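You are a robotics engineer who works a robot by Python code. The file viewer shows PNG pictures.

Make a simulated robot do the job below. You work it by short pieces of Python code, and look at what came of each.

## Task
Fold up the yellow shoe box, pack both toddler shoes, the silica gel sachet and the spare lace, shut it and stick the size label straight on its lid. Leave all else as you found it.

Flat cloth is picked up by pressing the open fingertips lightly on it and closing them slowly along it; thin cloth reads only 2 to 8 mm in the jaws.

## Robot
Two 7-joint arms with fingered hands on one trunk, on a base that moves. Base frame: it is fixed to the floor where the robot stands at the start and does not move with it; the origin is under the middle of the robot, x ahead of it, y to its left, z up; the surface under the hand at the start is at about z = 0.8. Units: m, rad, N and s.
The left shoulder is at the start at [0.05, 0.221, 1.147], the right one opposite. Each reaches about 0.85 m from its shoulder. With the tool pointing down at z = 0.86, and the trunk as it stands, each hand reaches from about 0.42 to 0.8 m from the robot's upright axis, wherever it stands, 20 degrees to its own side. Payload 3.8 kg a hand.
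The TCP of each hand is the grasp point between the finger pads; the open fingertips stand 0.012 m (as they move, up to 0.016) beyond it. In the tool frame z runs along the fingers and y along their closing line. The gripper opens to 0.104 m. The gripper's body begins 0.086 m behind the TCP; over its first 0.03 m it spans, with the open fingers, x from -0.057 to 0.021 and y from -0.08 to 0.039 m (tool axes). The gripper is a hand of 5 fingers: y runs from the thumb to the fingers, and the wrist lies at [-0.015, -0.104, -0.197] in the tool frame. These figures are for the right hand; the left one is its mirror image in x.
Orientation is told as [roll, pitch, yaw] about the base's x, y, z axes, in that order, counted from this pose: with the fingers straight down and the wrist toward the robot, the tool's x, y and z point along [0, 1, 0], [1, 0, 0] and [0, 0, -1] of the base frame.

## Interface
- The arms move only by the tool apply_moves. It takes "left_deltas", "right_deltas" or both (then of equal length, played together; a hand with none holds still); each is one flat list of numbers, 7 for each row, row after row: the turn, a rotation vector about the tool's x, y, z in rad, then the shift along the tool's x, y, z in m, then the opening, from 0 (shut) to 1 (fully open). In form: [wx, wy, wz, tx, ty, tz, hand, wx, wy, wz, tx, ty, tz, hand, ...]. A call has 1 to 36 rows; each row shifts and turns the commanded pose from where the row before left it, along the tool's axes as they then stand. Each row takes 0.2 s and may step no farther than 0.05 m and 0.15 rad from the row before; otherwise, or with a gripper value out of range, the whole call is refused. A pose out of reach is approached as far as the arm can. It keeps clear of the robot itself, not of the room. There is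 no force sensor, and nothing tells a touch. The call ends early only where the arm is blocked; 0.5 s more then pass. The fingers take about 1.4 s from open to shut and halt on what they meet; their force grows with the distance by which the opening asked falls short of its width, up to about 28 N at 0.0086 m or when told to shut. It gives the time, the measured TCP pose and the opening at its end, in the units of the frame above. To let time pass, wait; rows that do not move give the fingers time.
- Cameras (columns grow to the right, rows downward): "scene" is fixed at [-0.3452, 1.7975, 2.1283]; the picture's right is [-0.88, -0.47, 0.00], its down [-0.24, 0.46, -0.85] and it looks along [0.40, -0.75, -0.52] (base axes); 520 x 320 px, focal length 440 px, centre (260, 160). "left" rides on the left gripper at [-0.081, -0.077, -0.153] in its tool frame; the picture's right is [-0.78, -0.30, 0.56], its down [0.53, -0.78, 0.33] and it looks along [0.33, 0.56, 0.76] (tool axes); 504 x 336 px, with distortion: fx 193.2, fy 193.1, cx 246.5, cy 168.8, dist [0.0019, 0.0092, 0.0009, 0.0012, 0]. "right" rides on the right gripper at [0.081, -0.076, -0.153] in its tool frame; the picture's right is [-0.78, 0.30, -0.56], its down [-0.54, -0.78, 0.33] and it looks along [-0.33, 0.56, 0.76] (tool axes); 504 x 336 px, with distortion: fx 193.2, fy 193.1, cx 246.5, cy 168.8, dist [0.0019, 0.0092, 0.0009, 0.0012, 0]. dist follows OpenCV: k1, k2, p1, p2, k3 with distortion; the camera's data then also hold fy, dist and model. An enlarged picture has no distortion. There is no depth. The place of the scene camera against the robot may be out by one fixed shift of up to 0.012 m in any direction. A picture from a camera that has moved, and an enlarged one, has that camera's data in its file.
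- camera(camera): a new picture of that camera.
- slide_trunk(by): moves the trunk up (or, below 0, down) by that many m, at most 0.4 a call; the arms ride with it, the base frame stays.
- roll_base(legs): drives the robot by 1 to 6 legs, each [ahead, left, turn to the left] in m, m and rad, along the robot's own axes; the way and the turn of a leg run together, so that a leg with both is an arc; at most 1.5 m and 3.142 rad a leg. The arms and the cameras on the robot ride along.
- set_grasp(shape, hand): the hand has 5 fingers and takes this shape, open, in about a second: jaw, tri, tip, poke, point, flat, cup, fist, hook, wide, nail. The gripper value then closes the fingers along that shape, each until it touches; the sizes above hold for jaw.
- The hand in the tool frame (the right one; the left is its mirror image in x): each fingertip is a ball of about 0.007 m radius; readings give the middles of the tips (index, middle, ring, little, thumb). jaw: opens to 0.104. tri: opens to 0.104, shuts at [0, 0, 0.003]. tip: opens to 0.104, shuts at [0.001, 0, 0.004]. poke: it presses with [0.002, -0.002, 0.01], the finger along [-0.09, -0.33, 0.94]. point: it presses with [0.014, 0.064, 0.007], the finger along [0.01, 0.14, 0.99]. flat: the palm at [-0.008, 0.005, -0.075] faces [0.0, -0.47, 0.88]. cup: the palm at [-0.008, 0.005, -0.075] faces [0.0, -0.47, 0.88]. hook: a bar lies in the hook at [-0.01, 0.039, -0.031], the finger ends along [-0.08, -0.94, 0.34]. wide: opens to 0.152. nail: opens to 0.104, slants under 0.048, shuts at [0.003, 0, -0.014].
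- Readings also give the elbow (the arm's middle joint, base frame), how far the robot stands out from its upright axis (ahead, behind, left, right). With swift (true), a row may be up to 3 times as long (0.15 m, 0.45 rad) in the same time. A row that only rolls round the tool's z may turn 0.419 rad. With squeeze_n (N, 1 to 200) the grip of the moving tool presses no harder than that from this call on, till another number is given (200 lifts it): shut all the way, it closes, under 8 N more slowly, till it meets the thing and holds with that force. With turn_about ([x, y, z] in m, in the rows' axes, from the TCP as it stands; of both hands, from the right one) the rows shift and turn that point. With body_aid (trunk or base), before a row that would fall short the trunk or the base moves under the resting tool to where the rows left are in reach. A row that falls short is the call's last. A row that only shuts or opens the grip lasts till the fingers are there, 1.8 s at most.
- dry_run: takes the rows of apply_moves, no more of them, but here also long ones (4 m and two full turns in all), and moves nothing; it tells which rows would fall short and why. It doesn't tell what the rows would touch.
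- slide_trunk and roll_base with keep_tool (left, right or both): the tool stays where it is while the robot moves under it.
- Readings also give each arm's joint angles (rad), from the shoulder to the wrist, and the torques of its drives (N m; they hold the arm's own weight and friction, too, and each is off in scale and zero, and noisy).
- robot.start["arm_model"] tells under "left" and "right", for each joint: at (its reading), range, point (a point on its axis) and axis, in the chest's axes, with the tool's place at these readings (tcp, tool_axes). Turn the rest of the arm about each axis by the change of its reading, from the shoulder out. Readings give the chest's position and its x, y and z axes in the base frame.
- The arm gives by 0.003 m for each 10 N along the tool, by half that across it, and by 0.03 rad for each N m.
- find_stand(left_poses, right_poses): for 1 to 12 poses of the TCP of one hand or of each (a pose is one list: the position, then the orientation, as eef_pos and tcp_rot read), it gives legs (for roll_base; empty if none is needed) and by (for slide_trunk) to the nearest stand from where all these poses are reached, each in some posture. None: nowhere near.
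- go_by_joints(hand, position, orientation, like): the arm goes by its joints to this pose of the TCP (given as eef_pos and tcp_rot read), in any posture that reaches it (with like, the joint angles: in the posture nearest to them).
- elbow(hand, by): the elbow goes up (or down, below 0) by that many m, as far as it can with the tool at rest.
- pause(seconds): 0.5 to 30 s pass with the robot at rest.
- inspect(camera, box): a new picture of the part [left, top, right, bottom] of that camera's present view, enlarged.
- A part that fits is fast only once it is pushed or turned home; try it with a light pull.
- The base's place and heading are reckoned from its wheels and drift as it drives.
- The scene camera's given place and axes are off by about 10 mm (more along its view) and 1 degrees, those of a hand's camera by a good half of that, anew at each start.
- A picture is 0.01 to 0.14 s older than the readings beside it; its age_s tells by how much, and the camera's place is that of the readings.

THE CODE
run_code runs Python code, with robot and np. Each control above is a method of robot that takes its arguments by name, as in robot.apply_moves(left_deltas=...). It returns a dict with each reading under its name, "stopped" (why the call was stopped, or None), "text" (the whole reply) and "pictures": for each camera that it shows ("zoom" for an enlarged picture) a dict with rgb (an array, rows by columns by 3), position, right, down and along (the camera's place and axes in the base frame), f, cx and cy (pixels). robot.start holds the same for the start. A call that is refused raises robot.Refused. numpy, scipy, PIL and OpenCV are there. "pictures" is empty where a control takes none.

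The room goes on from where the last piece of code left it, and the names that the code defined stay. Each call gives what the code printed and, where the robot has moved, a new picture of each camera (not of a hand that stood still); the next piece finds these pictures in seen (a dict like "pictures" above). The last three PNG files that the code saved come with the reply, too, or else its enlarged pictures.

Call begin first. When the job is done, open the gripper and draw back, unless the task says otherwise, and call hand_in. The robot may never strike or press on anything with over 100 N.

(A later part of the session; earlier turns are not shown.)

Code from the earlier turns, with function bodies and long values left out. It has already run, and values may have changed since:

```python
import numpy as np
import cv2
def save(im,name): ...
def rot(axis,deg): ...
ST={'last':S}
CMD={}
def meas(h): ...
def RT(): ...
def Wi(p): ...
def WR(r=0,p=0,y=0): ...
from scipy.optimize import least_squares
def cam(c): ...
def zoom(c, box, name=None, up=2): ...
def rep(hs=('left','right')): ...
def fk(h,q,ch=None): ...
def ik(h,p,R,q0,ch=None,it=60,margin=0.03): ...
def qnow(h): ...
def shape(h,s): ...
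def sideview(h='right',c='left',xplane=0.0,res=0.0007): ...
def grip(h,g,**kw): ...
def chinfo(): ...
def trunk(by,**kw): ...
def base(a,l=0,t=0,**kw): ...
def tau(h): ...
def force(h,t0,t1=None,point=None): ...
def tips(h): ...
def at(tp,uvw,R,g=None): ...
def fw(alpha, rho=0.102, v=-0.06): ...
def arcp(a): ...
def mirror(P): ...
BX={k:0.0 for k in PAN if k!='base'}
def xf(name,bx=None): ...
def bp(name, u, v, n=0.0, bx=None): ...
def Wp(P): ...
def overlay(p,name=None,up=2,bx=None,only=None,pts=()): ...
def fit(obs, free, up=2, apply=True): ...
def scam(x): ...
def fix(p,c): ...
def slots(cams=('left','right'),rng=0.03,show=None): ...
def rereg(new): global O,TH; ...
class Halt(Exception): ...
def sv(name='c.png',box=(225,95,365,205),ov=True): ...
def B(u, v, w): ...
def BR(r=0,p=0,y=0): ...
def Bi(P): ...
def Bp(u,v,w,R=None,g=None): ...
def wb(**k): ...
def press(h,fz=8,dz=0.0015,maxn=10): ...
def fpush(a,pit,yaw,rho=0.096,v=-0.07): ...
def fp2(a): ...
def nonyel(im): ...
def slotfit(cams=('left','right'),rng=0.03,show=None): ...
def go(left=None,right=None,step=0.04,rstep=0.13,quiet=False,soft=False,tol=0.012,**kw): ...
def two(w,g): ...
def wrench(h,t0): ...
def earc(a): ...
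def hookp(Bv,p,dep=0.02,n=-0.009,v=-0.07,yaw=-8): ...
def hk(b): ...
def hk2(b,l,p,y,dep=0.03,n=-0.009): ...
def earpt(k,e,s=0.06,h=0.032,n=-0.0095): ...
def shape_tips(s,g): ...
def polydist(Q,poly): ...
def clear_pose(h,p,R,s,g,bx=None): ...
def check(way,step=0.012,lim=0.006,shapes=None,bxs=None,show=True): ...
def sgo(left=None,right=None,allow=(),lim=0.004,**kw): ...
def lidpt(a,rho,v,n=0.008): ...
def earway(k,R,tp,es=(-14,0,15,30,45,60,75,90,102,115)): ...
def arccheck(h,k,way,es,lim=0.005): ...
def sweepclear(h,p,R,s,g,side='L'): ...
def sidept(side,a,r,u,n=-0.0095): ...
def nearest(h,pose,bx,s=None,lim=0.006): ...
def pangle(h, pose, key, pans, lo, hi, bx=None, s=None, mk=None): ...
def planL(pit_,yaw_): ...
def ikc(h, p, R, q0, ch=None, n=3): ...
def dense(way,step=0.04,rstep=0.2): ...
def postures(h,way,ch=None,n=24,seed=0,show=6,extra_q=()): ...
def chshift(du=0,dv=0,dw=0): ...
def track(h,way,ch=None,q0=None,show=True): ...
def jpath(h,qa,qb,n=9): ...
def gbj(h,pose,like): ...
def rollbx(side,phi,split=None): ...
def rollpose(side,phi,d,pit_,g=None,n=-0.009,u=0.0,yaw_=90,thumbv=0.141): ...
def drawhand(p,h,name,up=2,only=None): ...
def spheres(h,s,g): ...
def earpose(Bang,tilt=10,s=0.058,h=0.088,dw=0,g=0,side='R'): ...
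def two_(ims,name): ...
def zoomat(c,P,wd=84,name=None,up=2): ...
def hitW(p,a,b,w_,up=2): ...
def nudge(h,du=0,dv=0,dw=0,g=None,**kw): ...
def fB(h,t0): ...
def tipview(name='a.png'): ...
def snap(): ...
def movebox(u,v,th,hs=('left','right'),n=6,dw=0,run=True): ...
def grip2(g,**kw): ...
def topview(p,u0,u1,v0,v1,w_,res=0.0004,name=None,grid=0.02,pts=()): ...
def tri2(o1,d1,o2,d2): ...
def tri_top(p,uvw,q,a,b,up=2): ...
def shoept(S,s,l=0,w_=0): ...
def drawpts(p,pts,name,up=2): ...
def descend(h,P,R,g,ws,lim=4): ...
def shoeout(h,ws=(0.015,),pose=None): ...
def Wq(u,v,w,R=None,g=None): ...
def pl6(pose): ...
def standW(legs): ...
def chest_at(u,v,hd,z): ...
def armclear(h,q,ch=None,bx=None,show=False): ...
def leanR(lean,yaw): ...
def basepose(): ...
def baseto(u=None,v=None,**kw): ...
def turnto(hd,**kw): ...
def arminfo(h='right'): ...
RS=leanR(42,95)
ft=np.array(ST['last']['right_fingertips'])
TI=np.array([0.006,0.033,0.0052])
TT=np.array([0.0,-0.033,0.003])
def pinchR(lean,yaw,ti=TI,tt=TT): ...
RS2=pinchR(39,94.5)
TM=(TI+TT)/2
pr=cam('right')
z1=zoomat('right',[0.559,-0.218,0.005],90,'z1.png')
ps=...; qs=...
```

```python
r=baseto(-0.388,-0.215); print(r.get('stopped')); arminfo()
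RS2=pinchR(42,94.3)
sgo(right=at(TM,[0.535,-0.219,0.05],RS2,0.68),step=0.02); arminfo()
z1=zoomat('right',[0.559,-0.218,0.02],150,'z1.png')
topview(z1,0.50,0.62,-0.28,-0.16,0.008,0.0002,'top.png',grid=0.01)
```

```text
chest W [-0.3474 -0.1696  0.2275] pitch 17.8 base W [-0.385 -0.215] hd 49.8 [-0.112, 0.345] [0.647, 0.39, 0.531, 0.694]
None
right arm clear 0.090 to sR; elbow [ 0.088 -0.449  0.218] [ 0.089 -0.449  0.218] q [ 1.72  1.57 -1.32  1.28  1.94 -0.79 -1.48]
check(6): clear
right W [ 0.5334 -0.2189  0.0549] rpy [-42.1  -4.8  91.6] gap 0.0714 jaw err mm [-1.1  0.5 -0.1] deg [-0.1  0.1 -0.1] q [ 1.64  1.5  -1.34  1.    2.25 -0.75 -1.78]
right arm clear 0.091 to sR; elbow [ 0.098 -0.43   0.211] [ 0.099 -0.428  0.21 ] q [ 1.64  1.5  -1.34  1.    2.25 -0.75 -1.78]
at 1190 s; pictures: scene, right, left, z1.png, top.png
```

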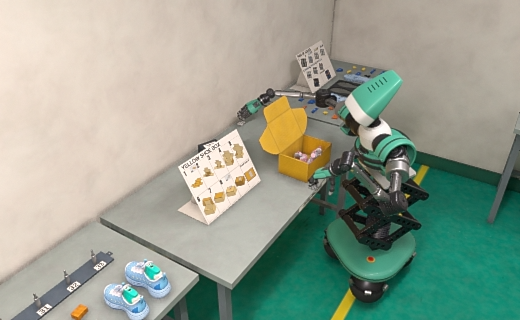

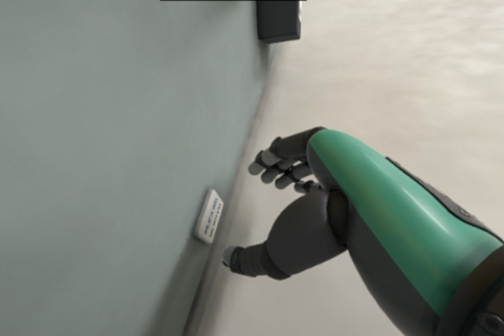

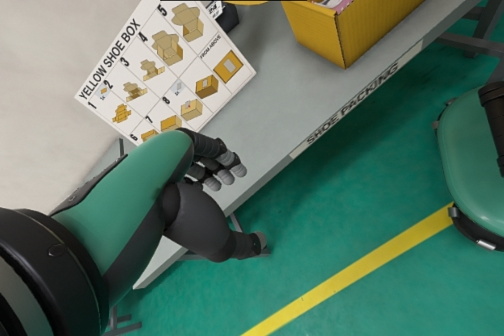

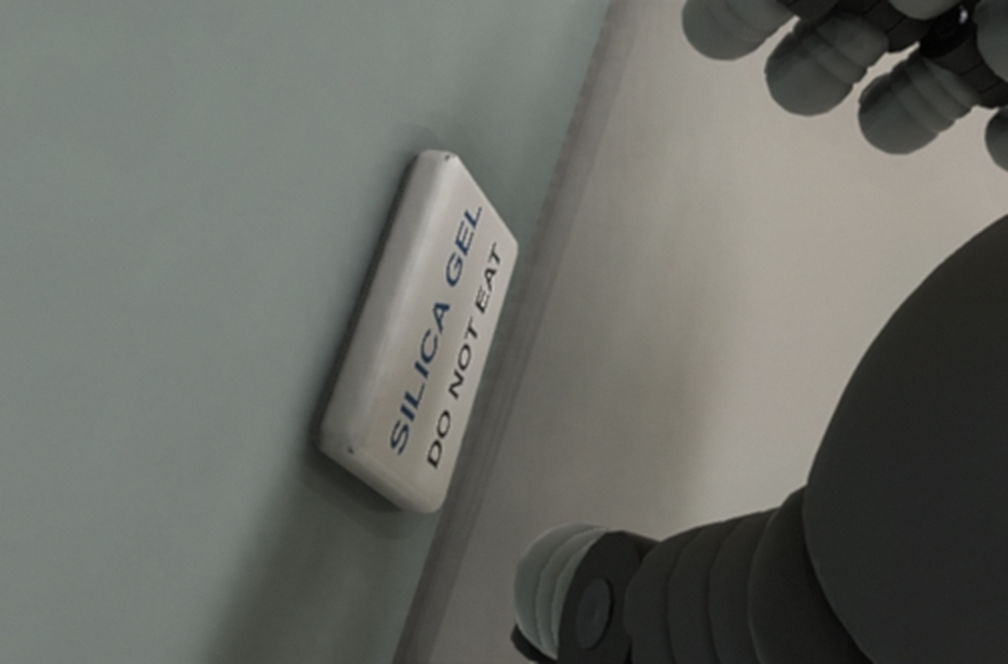

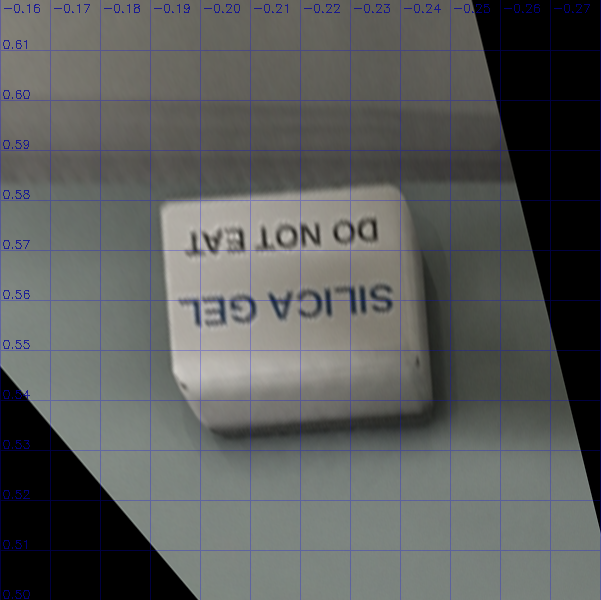

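```python
go(right=at(TM,[0.561,-0.218,0.022],RS2,0.68),step=0.012,quiet=True)
t0=tau('right')
for w_ in (0.015,0.011,0.009,0.0075,0.006,0.005):
    go(right=at(TM,[0.562,-0.218,w_],RS2,0.68),step=0.01,quiet=True)
    F=force('right',t0); T_=tips('right'); print(w_,F.round(1),T_[0].round(4),T_[4].round(4))
    if F[2]>2.5: break
arminfo()
z1=zoomat('right',[0.561,-0.218,0.01],150,'z1.png')
```

```text
0.015 [ 0.8  0.3 -1.1] [ 0.5556 -0.1751  0.0172] [ 0.5633 -0.2605  0.0145]
0.011 [ 1.1  0.5 -1. ] [ 0.5561 -0.1745  0.0133] [ 0.5638 -0.2599  0.0106]
0.009 [ 0.8  0.7 -0.2] [ 0.5563 -0.1736  0.0125] [ 0.5639 -0.259   0.0098]
0.0075 [0.3 0.5 0.8] [ 0.556  -0.1751  0.0113] [ 0.5639 -0.2605  0.0101]
0.006 [0.3 1.2 2.1] [ 0.5547 -0.1758  0.0102] [ 0.5628 -0.2606  0.0093]
0.005 [1.4 1.1 3.3] [ 0.5549 -0.1757  0.01  ] [ 0.563  -0.2605  0.0093]
right arm clear 0.087 to table; elbow [ 0.116 -0.389  0.193] [ 0.116 -0.391  0.195] q [ 1.55  1.33 -1.31  0.72  2.39 -0.77 -1.97]
at 1195 s; pictures: scene, right, z1.png
```

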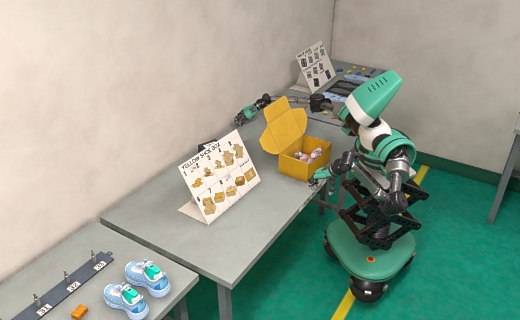

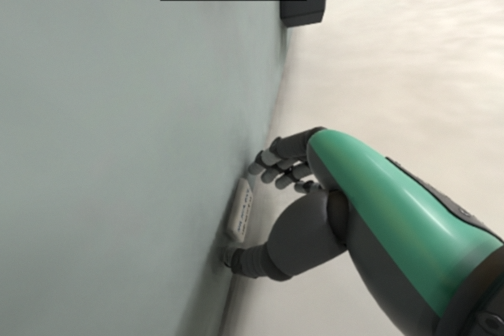

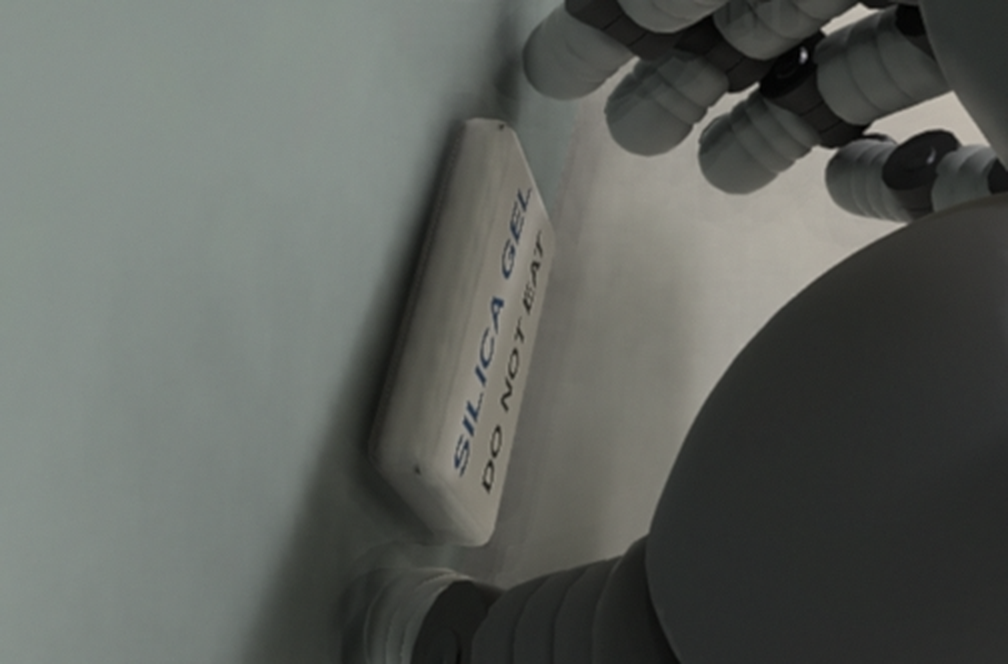

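```python
RS3=rot([1,0,0],0)@RS2
Rtilt=RT()@rot([1,0,0],-1.8)@RT().T
RS3=Rtilt@RS2
go(right=at(TM,[0.563,-0.218,0.005],RS3,0.68),quiet=True); print(force('right',t0).round(1),tips('right')[[0,4]].round(4))
grip('right',0.0,squeeze_n=6); print(ST['last']['right_finger_gap'])
grip('right',0.0); print(ST['last']['right_finger_gap'], tips('right').round(4))
z1=zoomat('right',[0.561,-0.218,0.01],150,'z1.png')
```

```text
[0.7 1.3 3.3] [[ 0.5568 -0.1743  0.0086]
 [ 0.5642 -0.2594  0.0088]]
0.0536
0.0407 [[ 0.5578 -0.1833  0.0076]
 [ 0.5705 -0.2004  0.0181]
 [ 0.5798 -0.2003  0.0327]
 [ 0.5826 -0.1763  0.0526]
 [ 0.5636 -0.2473  0.0099]]
at 1197 s; pictures: scene, right, z1.png
```

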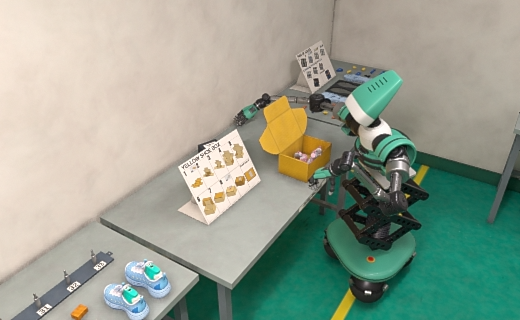

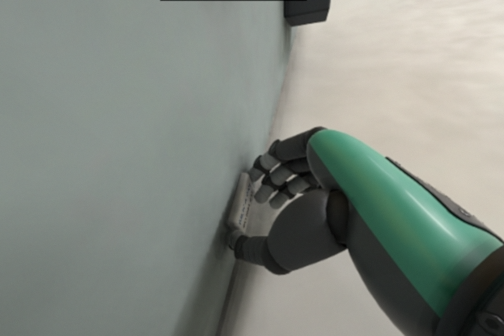

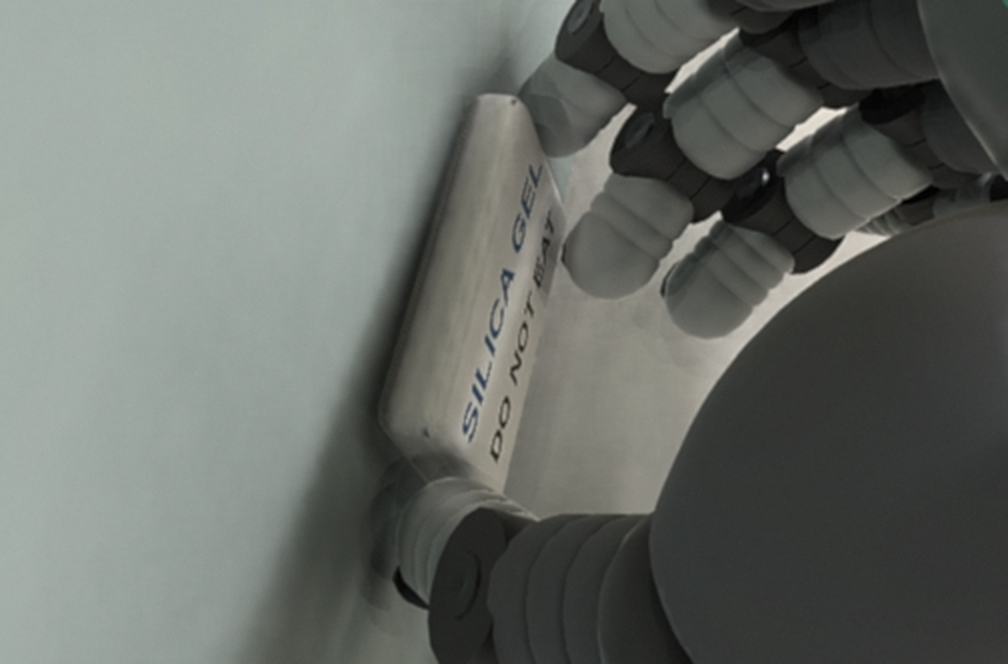

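```python
grip('right',0.36); print(ST['last']['right_finger_gap'])
go(right=at(TM,[0.555,-0.218,0.009],RS3,0.36),quiet=True,step=0.004)
go(right=at(TM,[0.52,-0.225,0.012],RS3,0.36),quiet=True,step=0.008)
print(ST['last']['right_finger_gap'], tips('right').round(4))
z1=zoomat('right',[0.52,-0.225,0.012],150,'z1.png')
```

```text
0.0381
0.0359 [[ 0.5143 -0.1913  0.0112]
 [ 0.5287 -0.2103  0.0221]
 [ 0.5378 -0.2073  0.0358]
 [ 0.5399 -0.1836  0.0566]
 [ 0.5201 -0.2533  0.0134]]
at 1201 s; pictures: scene, right, z1.png
```

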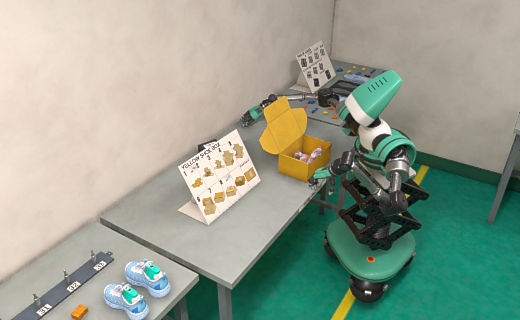

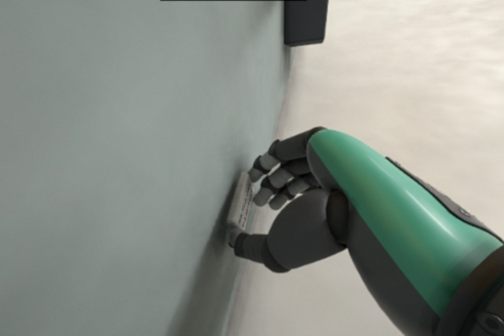

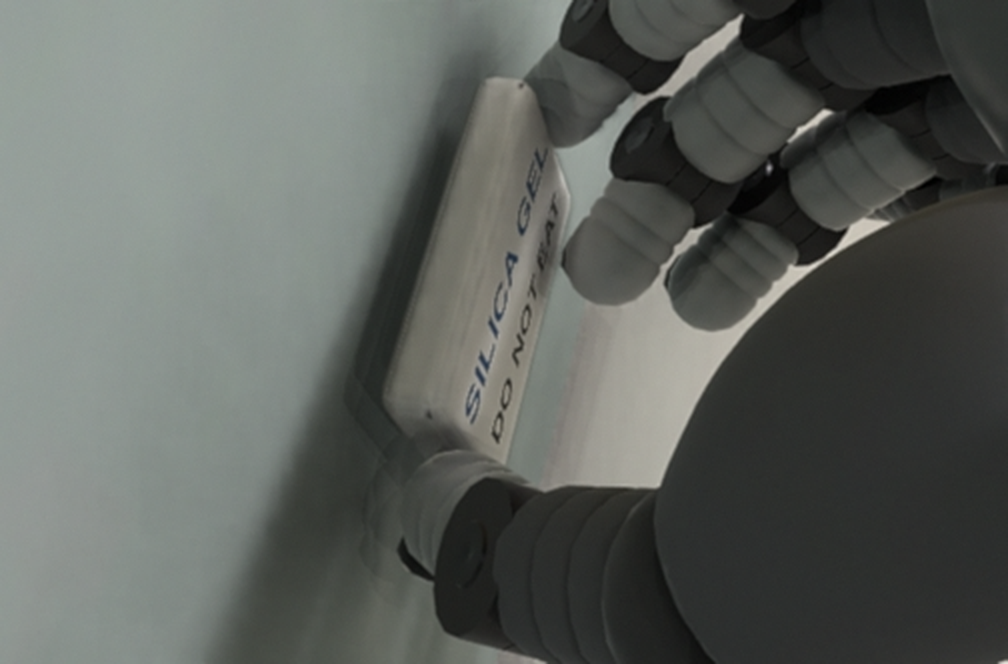

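```python
sgo(right=[at(TM,[0.46,-0.27,0.03],RS3,0.36),at(TM,[0.38,-0.34,0.07],RS3,0.36)],step=0.015); arminfo()
print(tips('right')[[0,4]].round(4))
baseto(-0.62,-0.215); arminfo()
sgo(right=at(TM,[0.10,-0.36,0.12],RS3,0.36),step=0.015)
print(tips('right')[[0,4]].round(4))
zoomat('right',Wi(meas('right')[0]),150,'z1.png');
```

```text
check(17): clear
right W [ 0.3762 -0.3397  0.0757] rpy [-42.2  -3.1  91.6] gap 0.0359 jaw err mm [-3.3  0.6  0.7] deg [-0.  -0.  -0.1] q [ 1.6   2.21 -1.43  1.73  2.43 -0.67 -1.83]
right arm clear 0.087 to sR; elbow [-0.053 -0.554  0.258] [-0.055 -0.557  0.259] q [ 1.6   2.21 -1.43  1.73  2.43 -0.67 -1.83]
[[ 0.373  -0.3061  0.0699]
 [ 0.3789 -0.368   0.0722]]
chest W [-0.5899 -0.1652  0.2256] pitch 18.0 base W [-0.626 -0.213] hd 49.4 [-0.109, 0.347] [0.594, 0.34, 0.532, 0.701]
right arm clear 0.152 to table; elbow [-0.296 -0.55   0.26 ] [-0.295 -0.554  0.26 ] q [ 1.6   2.21 -1.43  1.73  2.43 -0.67 -1.83]
check(6): clear
right W [ 0.0998 -0.3596  0.1232] rpy [-42.2  -3.1  91.6] gap 0.0359 jaw err mm [ 0.4  0.7 -1.8] deg [-0.  -0.  -0.1] q [ 1.64  2.36 -1.34  1.82  2.4  -0.8  -1.75]
[[ 0.0966 -0.326   0.1174]
 [ 0.1025 -0.388   0.1197]]
at 1208 s; pictures: scene, right, left, z1.png
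```

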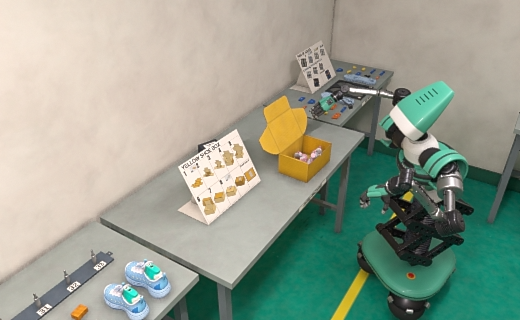

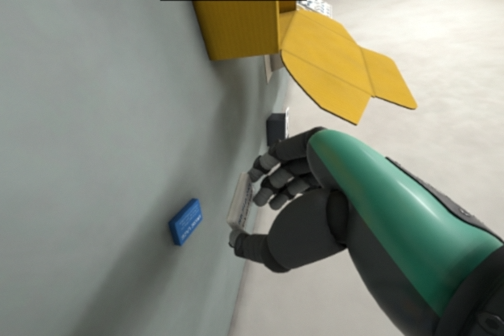

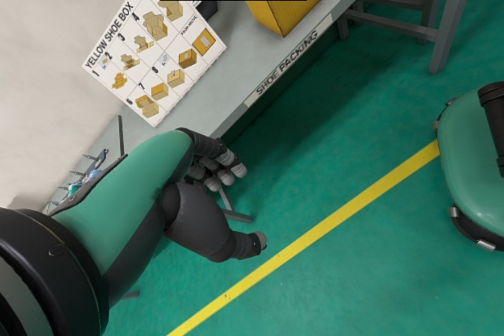

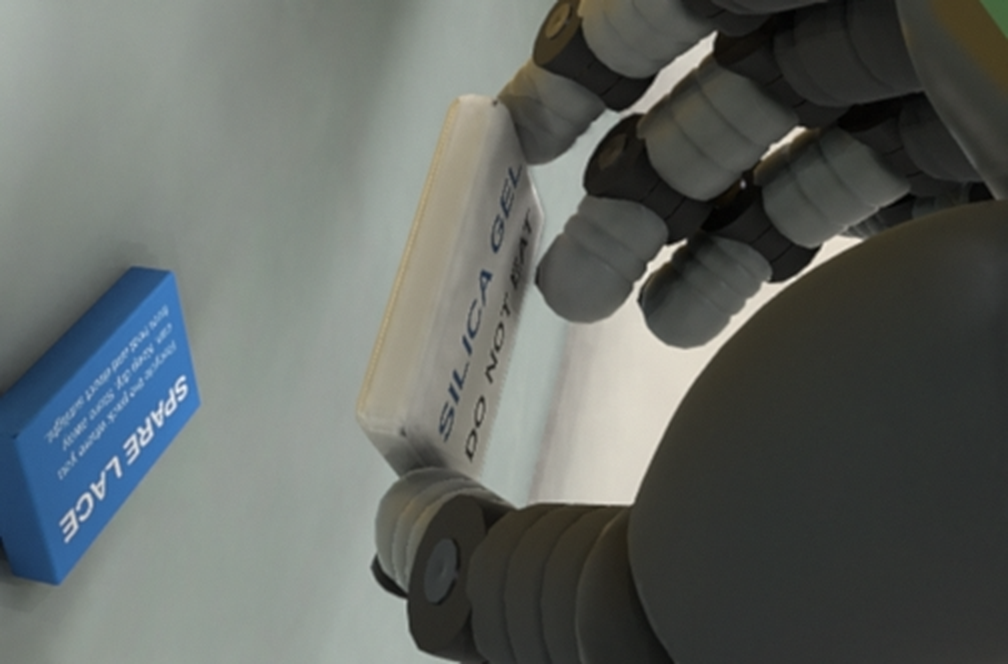

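```python
sgo(right=Wq(0.02,-0.36,0.10,WR(-10,0,55),0.36),step=0.015,rstep=0.08)
turnto(20,keep_tool='right'); arminfo()
sgo(right=Wq(0.0,-0.34,0.10,WR(0,0,20),0.36),step=0.015,rstep=0.08)
trunk(0.06)
turnto(0,keep_tool='right'); arminfo()
sgo(left=Wq(-0.20,0.05,0.27,WR(0,0,-20),0.56))
baseto(-0.62,-0.02,keep_tool='right'); arminfo(); rep()
print(tips('right')[[0,4]].round(4))
```

```text
check(11): clear
right W [ 0.0199 -0.3584  0.0991] rpy [-9.7 -0.2 55.3] gap 0.0359 jaw err mm [-0.1  1.6 -0.9] deg [0.3 0.2 0.3] q [ 1.41  2.49 -1.21  2.01  2.18 -0.84 -0.68]
chest W [-0.5709 -0.1899  0.2241] pitch 18.0 base W [-0.63 -0.21] hd 20.9 [-0.109, 0.347] [0.623, 0.382, 0.532, 0.574]
right arm clear 0.151 to table; elbow [-0.294 -0.625  0.181] [-0.295 -0.626  0.18 ] q [ 1.06  1.38 -0.43  1.88  1.51 -1.26 -0.25]
check(8): clear
right W [-0.0006 -0.3396  0.1017] rpy [-0.1  0.2 20.2] gap 0.0359 jaw err mm [-0.6  0.4  1.7] deg [-0.2  0.1  0.2] q [ 1.08  1.37 -0.44  2.05  1.24 -1.4   0.58]
chest W [-0.5951 -0.2001  0.29  ] pitch 12.6 base W [-0.63 -0.21] hd 20.9 [-0.169, 0.287] [0.595, 0.382, 0.51, 0.564]
chest W [-0.593  -0.2117  0.2885] pitch 12.6 base W [-0.625 -0.215] hd 0.1 [-0.167, 0.29] [0.69, 0.372, 0.51, 0.434]
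right arm clear 0.164 to table; elbow [-0.311 -0.566  0.185] [-0.313 -0.569  0.188] q [ 1.33  0.54 -0.7   1.63  0.88 -1.56  0.35]
check(10): clear
left W [-0.2022  0.0497  0.2706] rpy [  0.1  -0.3 -19.7] gap 0.0599 jaw err mm [-2.2 -0.3  0.6] deg [-0.  -0.4  0.3] q [ 1.16  1.23 -0.21  2.22  1.54 -1.72  0.46]
chest W [-0.5894 -0.0132  0.2897] pitch 12.6 base W [-0.627 -0.015] hd 0.2 [-0.167, 0.29] [0.685, 0.371, 0.572, 0.511]
right arm clear 0.211 to table; elbow [-0.372 -0.449  0.192] [-0.37  -0.45   0.191] q [ 1.19  0.87 -0.46  1.54  1.12 -1.5  -0.02]
left W [-0.1958  0.2475  0.2699] rpy [  0.1  -0.2 -19.9] gap 0.0599 jaw err mm [0. 0. 0.] deg [0. 0. 0.] q [ 1.16  1.23 -0.21  2.21  1.54 -1.73  0.46]
right W [-0.0014 -0.3357  0.1601] rpy [-0.1 -0.  20.1] gap 0.0359 jaw err mm [0. 0. 0.] deg [0. 0. 0.] q [ 1.19  0.87 -0.46  1.54  1.12 -1.5  -0.02]
[[ 0.0275 -0.3178  0.156 ]
 [-0.0283 -0.3455  0.1574]]
at 1228 s; pictures: scene, right, left
```

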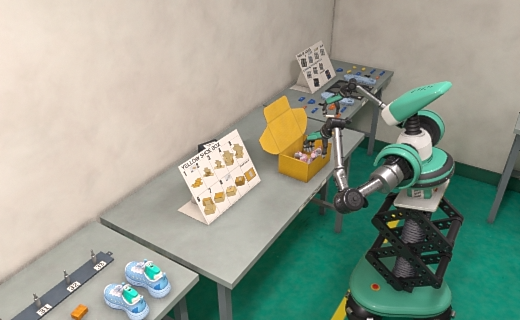

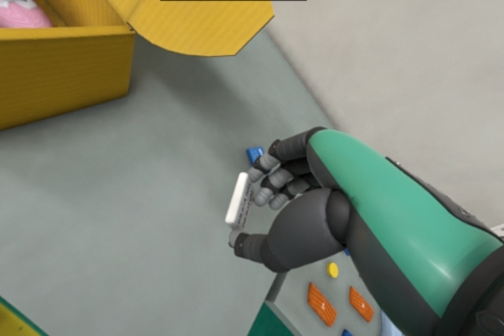

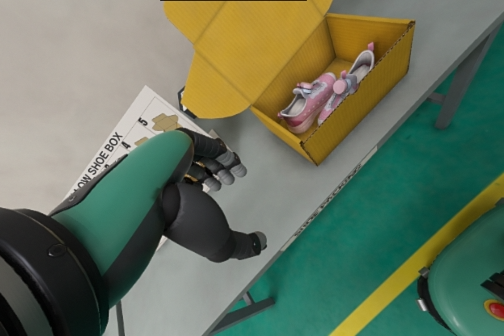

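```python
sgo(left=Wq(0.0,0.11,0.24,WR(0,12,0),0.4))
pl=cam('left'); print(Wi(pl['position']).round(3)); overlay(pl,'ol.png')
zl=zoomat('left',B(0,0,0.05),260,'zl.png')
topview(zl,-0.14,0.10,-0.15,0.17,0.015,0.0003,'top.png',grid=0.02);
```

```text
check(21): clear
left W [-2.000e-04  1.102e-01  2.396e-01] rpy [ 0.  11.9 -0.3] gap 0.0411 jaw err mm [-0.2  0.2 -0.4] deg [-0.  -0.1 -0.3] q [ 1.74  0.44 -0.94  1.33  1.03 -1.81  0.68]
[-0.044  0.028  0.405]
at 1230 s; pictures: scene, left, ol.png, zl.png, top.png
```

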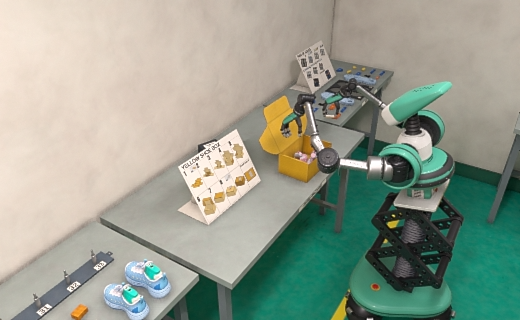

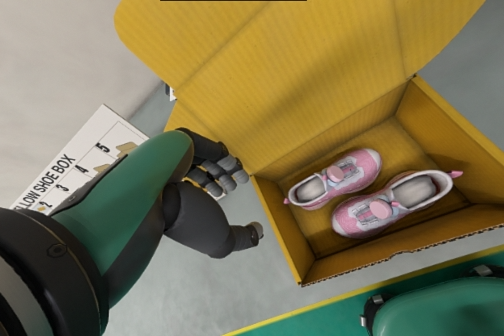

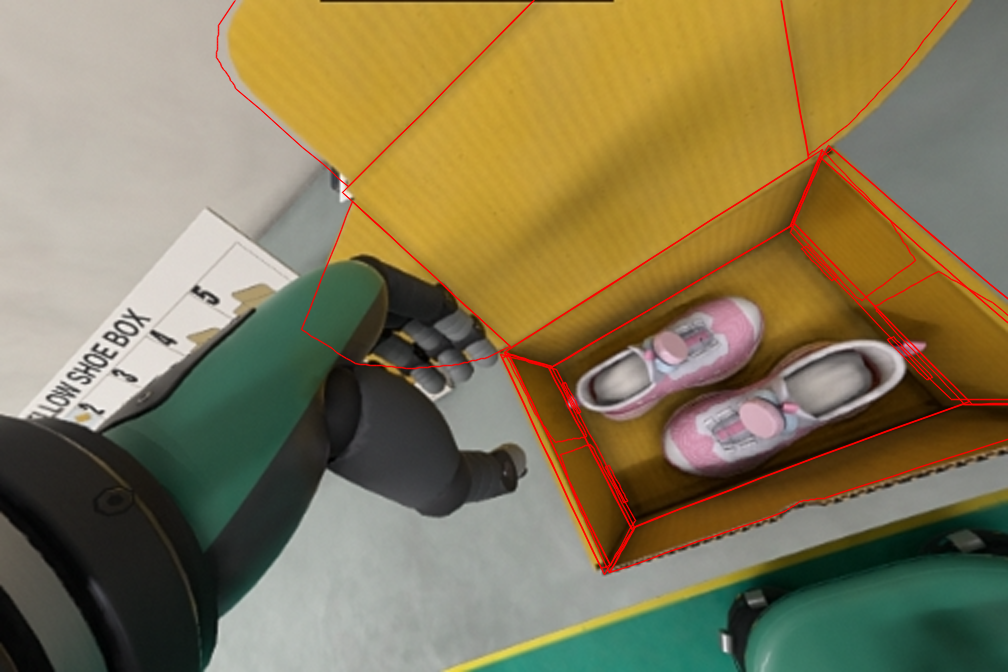

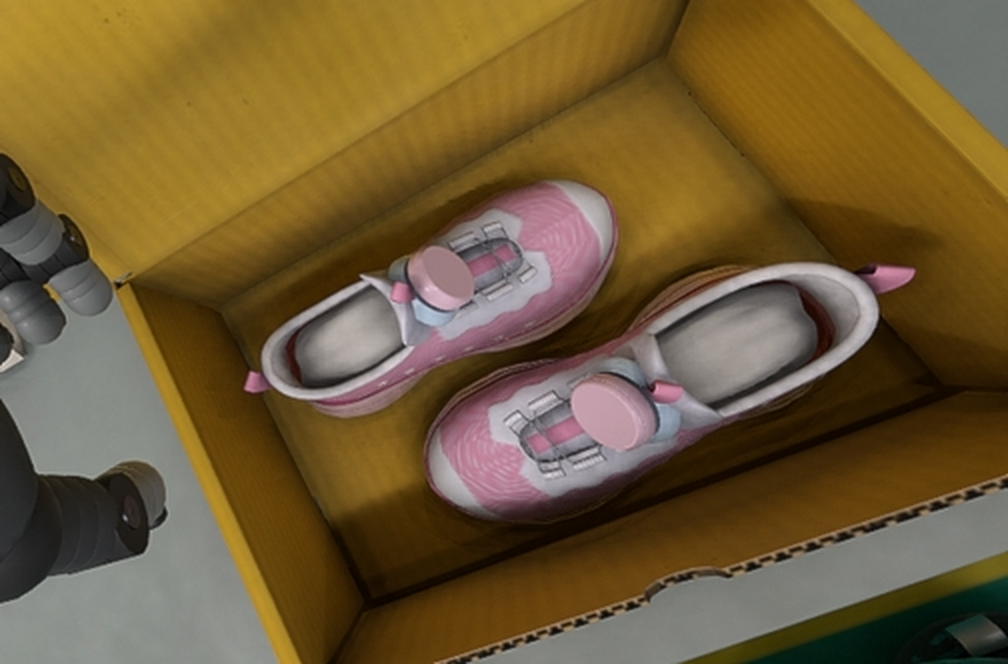

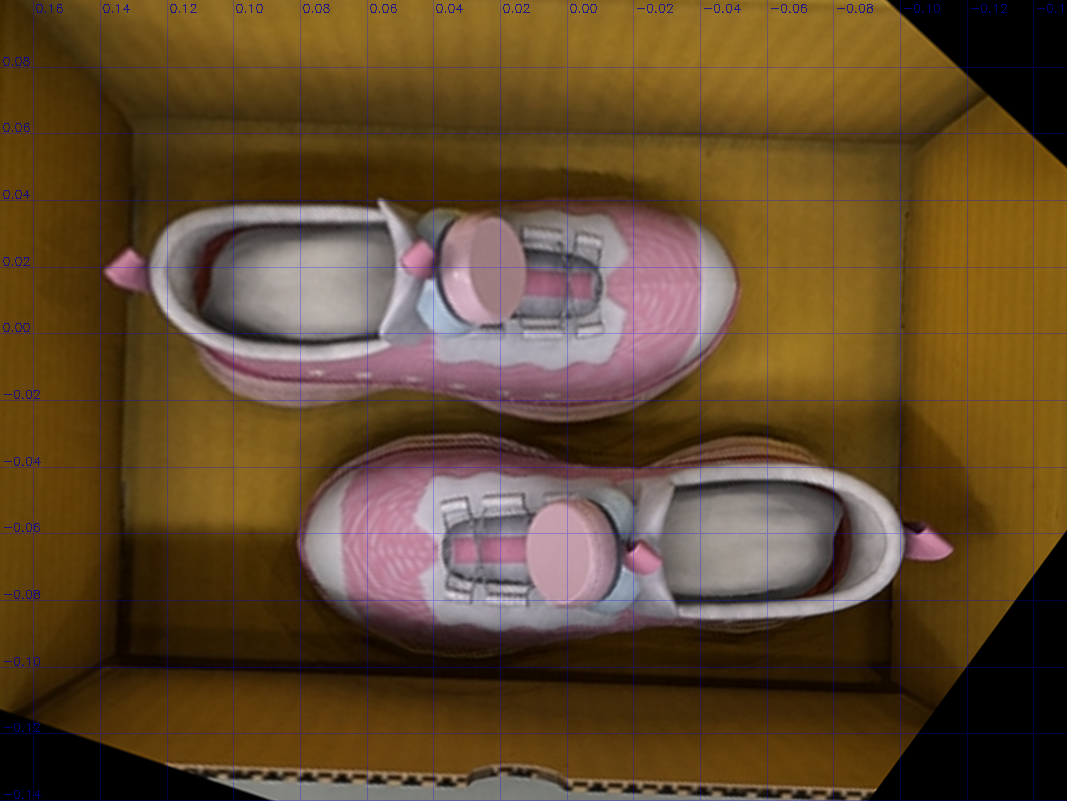

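```python
BX.update(u=-0.0208,v=0.0155,th=-1.8)
def shoe_spheres(uh,vh,ut,vt):
    S=[];r=[]
    ss=[0.02,0.035,0.05,0.065,0.08,0.095,0.11,0.125,0.14]
    top=[0.088,0.08,0.072,0.09,0.097,0.09,0.056,0.048,0.04]
    hw=[0.026,0.028,0.027,0.027,0.029,0.032,0.033,0.031,0.026]
    for s,t,b in zip(ss,top,hw):
        c=np.array([uh,vh])+(np.array([ut,vt])-np.array([uh,vh]))*s/0.165
        for w_ in np.linspace(0.015,t-0.018,4):
            S.append([c[0],c[1],w_]); r.append(np.interp(w_,[0.015,0.05,0.08],[b,0.022,0.018]) if t>0.06 else np.interp(w_,[0.015,t-0.018],[b,0.02]))
    return np.array(S),np.array(r)
SHO={'shB':shoe_spheres(-0.036,-0.100,-0.044,0.066),'shA':shoe_spheres(0.028,0.100,0.036,-0.067)}
def shoeclear(h,pose,s='jaw'):
    names,C,r=spheres(h,s,pose[2]); P=np.array([Bi(x) for x in Wi(pose[0]+C@pose[1].T)]); out={}
    for k,(S,rs) in SHO.items():
        d=(np.linalg.norm(P[:,None]-S[None],axis=-1)-rs[None]).min(1)-r; out[k]=(str(names[d.argmin()]),round(d.min()*1000))
    return out
for yaw in (0,-15,15):
 for pit in (0,8):
  for u_,w_ in ((-0.036,0.045),(-0.036,0.06),(-0.042,0.045),(-0.042,0.06)):
    ps=Bp(u_,0.090,w_,BR(0,pit,yaw),0.54)
    print(yaw,pit,u_,w_,nearest('right',ps,BX,lim=0.005),shoeclear('right',ps))
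```

```text
0 0 -0.036 0.045 [('thumb', 'F', -1)] {'shB': ('ring', 22), 'shA': ('mid', -7)}
0 0 -0.036 0.06 [('thumb', 'F', 0)] {'shB': ('ring', 31), 'shA': ('mid', -3)}
0 0 -0.042 0.045 [('thumb', 'F', -7)] {'shB': ('ring', 18), 'shA': ('mid', -2)}
0 0 -0.042 0.06 [('thumb', 'F', -6)] {'shB': ('ring', 27), 'shA': ('mid', 2)}
0 8 -0.036 0.045 [('thumb', 'F', 3)] {'shB': ('ring', 19), 'shA': ('mid', -15)}
0 8 -0.036 0.06 [('thumb', 'F', 4)] {'shB': ('ring', 28), 'shA': ('mid', -8)}
0 8 -0.042 0.045 [('thumb', 'F', -3)] {'shB': ('ring', 15), 'shA': ('mid', -10)}
0 8 -0.042 0.06 [('thumb', 'F', -2)] {'shB': ('ring', 24), 'shA': ('mid', -3)}
-15 0 -0.036 0.045 [('thumb', 'F', 1), ('thumb', 'rL', 2), ('thumb', 'iL', 2)] {'shB': ('ring', 13), 'shA': ('idx', -5)}
-15 0 -0.036 0.06 [('thumb', 'F', 1), ('thumb', 'rL', 5), ('thumb', 'iL', 5)] {'shB': ('ring', 23), 'shA': ('idx', -1)}
-15 0 -0.042 0.045 [('thumb', 'F', -5), ('thumb', 'rL', 2), ('thumb', 'iL', 2)] {'shB': ('ring', 9), 'shA': ('idx', 1)}
-15 0 -0.042 0.06 [('thumb', 'F', -5), ('thumb', 'rL', 5), ('thumb', 'iL', 5)] {'shB': ('ring', 20), 'shA': ('idx', 5)}
-15 8 -0.036 0.045 [('thumb', 'F', 5), ('thumb', 'rL', 5), ('thumb', 'iL', 5)] {'shB': ('ring', 10), 'shA': ('idx', -12)}
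-15 8 -0.036 0.06 [('thumb', 'F', 5)] {'shB': ('ring', 20), 'shA': ('idx', -6)}
-15 8 -0.042 0.045 [('thumb', 'F', -1), ('thumb', 'rL', 5), ('thumb', 'iL', 5)] {'shB': ('ring', 5), 'shA': ('idx', -6)}
-15 8 -0.042 0.06 [('thumb', 'F', -1)] {'shB': ('ring', 16), 'shA': ('idx', -1)}
15 0 -0.036 0.045 [('thumb', 'F', 0), ('idx', 'iL', 3)] {'shB': ('thumb', 21), 'shA': ('ring', -10)}
15 0 -0.036 0.06 [('thumb', 'F', 1), ('idx', 'rL', 4), ('idx', 'iL', 3)] {'shB': ('thumb', 30), 'shA': ('ring', -6)}
15 0 -0.042 0.045 [('thumb', 'F', -6), ('idx', 'iL', 3)] {'shB': ('thumb', 24), 'shA': ('ring', -5)}
15 0 -0.042 0.06 [('thumb', 'F', -5), ('idx', 'rL', 4), ('idx', 'iL', 3)] {'shB': ('thumb', 32), 'shA': ('ring', -1)}
15 8 -0.036 0.045 [('thumb', 'F', 4), ('idx', 'eBL', 5), ('idx', 'rL', 4), ('palm', 'rL', 3), ('idx', 'iL', 2), ('palm', 'iL', 3)] {'shB': ('thumb', 24), 'shA': ('ring', -15)}
15 8 -0.036 0.06 [('thumb', 'F', 5), ('idx', 'eBL', 5), ('idx', 'rL', 4), ('idx', 'iL', 2)] {'shB': ('thumb', 33), 'shA': ('ring', -10)}
15 8 -0.042 0.045 [('thumb', 'F', -2), ('idx', 'eBL', 5), ('idx', 'rL', 4), ('palm', 'rL', 3), ('idx', 'iL', 2), ('palm', 'iL', 3)] {'shB': ('ring', 24), 'shA': ('ring', -11)}
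15 8 -0.042 0.06 [('thumb', 'F', -1), ('idx', 'eBL', 5), ('idx', 'rL', 4), ('idx', 'iL', 2)] {'shB': ('ring', 32), 'shA': ('ring', -5)}
at 1230 s; pictures: none, as the robot has not moved
```

```python
sgo(left=[Wq(-0.06,0.22,0.25,WR(0,5,-30),0.4),Wq(-0.07,0.30,0.25,WR(0,0,-65),0.4)])
RP=BR(0,0,-12)
way=[Wq(-0.03,-0.28,0.20,WR(0,0,15),0.36),Bp(-0.035,-0.10,0.19,BR(0,0,0),0.36),Bp(-0.035,0.087,0.17,RP,0.36)]
track('right',[(CMD['right'][0],CMD['right'][1],0.36)]+way+[Bp(-0.035,0.087,0.06,RP,0.36)])
sgo(right=way,step=0.02,rstep=0.08)
print(tips('right')[[0,4]].round(4))
t0=tau('right')
for w_ in (0.14,0.115,0.09):
    go(right=Bp(-0.035,0.087,w_,RP,0.36),quiet=True,step=0.012); print(w_,fB('right',t0))
pl=cam('left'); pr=cam('right')
two_([pl['rgb'],pr['rgb']],'hands.png')
```

```text
check(19): clear
left W [-0.072   0.3017  0.2508] rpy [ -0.1  -0.1 -65.1] gap 0.0413 jaw err mm [-2.   1.7  0.8] deg [-0.2  0.1 -0.1] q [ 1.5   0.92 -0.57  1.38  1.68 -1.79 -0.69]
err 0.000 margins [1.01 0.37 0.9  0.65 1.72 0.3  1.36] at [12 12 15  5  0  7 15] of 16 end [ 1.81 -0.02 -1.66  1.33  0.97 -1.52  1.64]
check(40): clear
right W [-0.0526  0.1042  0.1723] rpy [  0.1  -0.2 -13.8] gap 0.0359 jaw err mm [0.4 0.7 2.3] deg [ 0.1 -0.2  0. ] q [ 1.79 -0.05 -1.32  1.29  0.84 -1.76  1.43]
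[[-0.0187  0.1029  0.1683]
 [-0.0804  0.111   0.1695]]
0.14 [ 0.  -0.5 -0.3]
0.115 [-0.2 -0.3 -0.1]
0.09 [ 0.1 -0.1 -0.5]
at 1241 s; pictures: scene, right, left, hands.png
```

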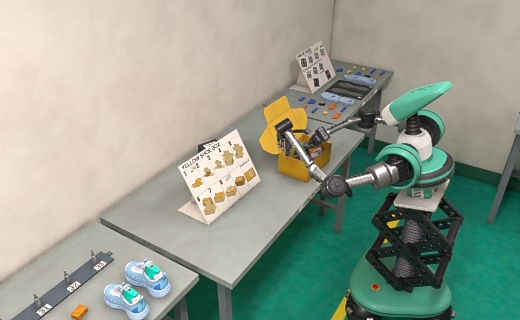

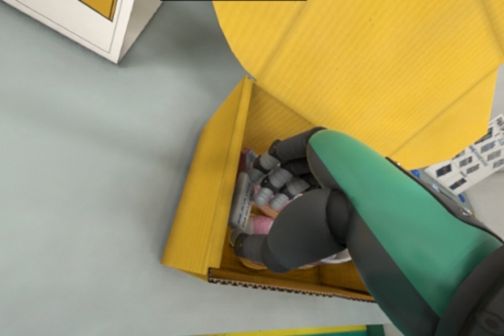

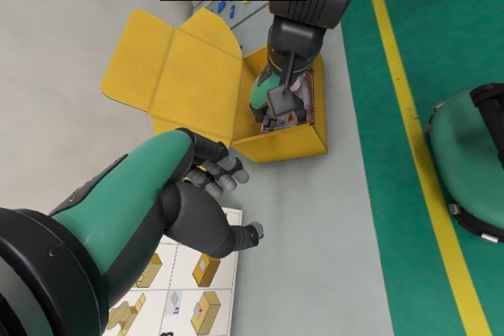

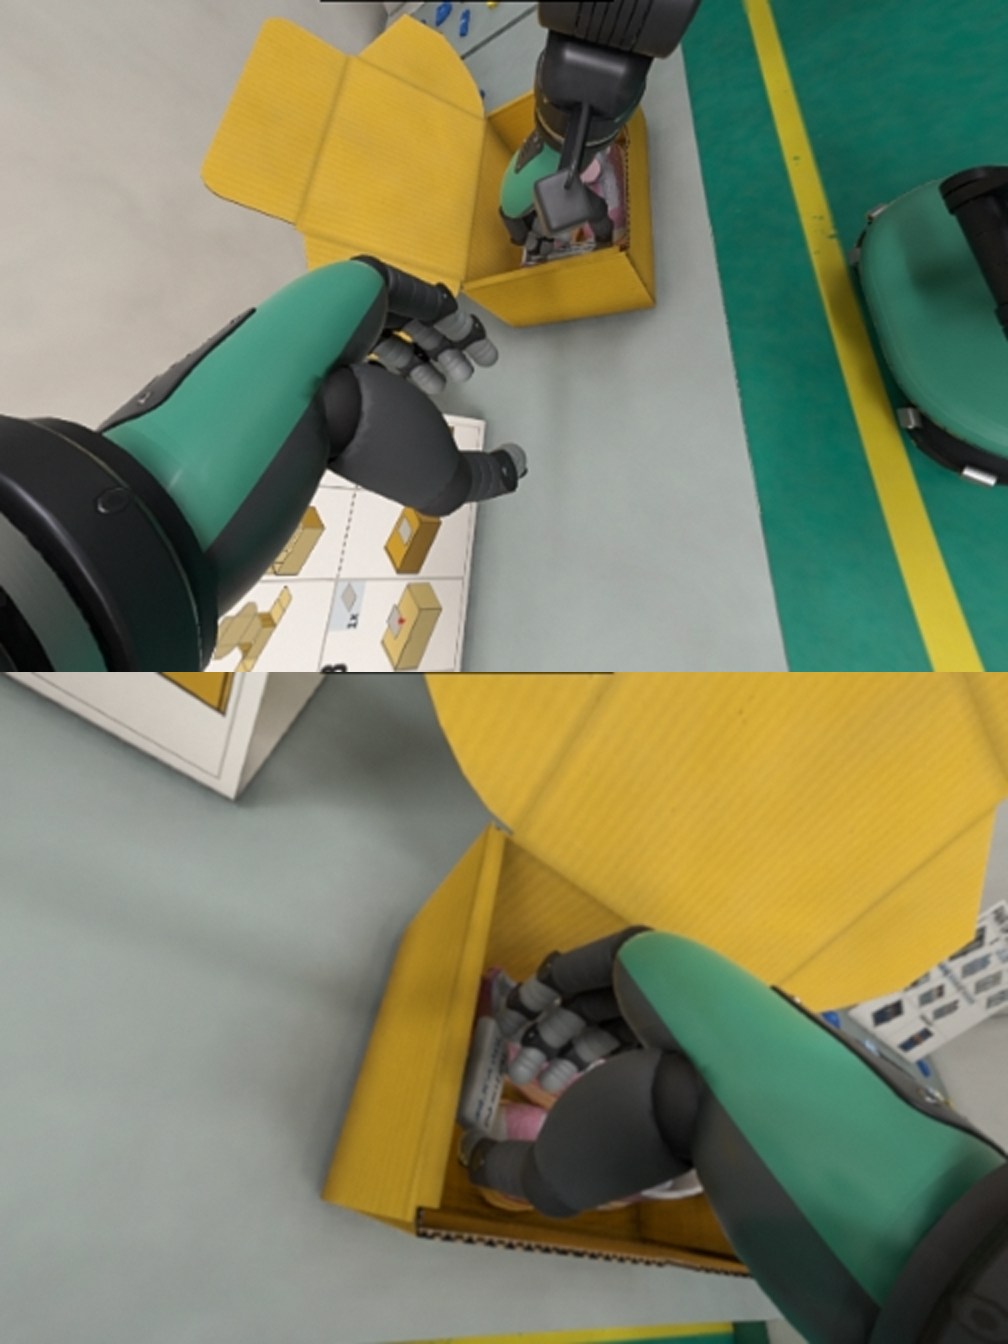

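```python
for w_ in (0.078,0.068,0.06):
    go(right=Bp(-0.036,0.087,w_,RP,0.36),quiet=True,step=0.012); F=fB('right',t0); print(w_,F)
    if F[2]>2: break
grip('right',0.53); print(ST['last']['right_finger_gap'], tips('right')[[0,4]].round(4))
go(right=Bp(-0.035,0.087,0.11,RP,0.53),quiet=True,step=0.012)
go(right=Bp(-0.03,0.07,0.19,RP,0.53),quiet=True,step=0.02)
sgo(right=Bp(0.0,-0.05,0.22,BR(0,10,0),0.53))
pr=cam('right'); overlay(pr,'or.png')
zr=zoomat('right',B(0,0,0.05),260,'zr.png')
topview(zr,-0.14,0.10,-0.15,0.17,0.012,0.0003,'top.png',grid=0.02);
```

```text
0.078 [ 0.7 -0.2 -1. ]
0.068 [ 0.5 -0.6 -0.3]
0.06 [-0.1  0.5  0.7]
0.0621 [[-0.0086  0.0997  0.0575]
 [-0.0888  0.1124  0.0581]]
check(11): clear
right W [-0.0225 -0.0348  0.2221] rpy [ 0.1  9.9 -1.7] gap 0.056 jaw err mm [-0.1 -0.3  2.1] deg [ 0.1 -0.1  0. ] q [ 1.88  0.33 -1.24  1.37  1.17 -1.7   1.  ]
at 1248 s; pictures: scene, right, or.png, zr.png, top.png
```

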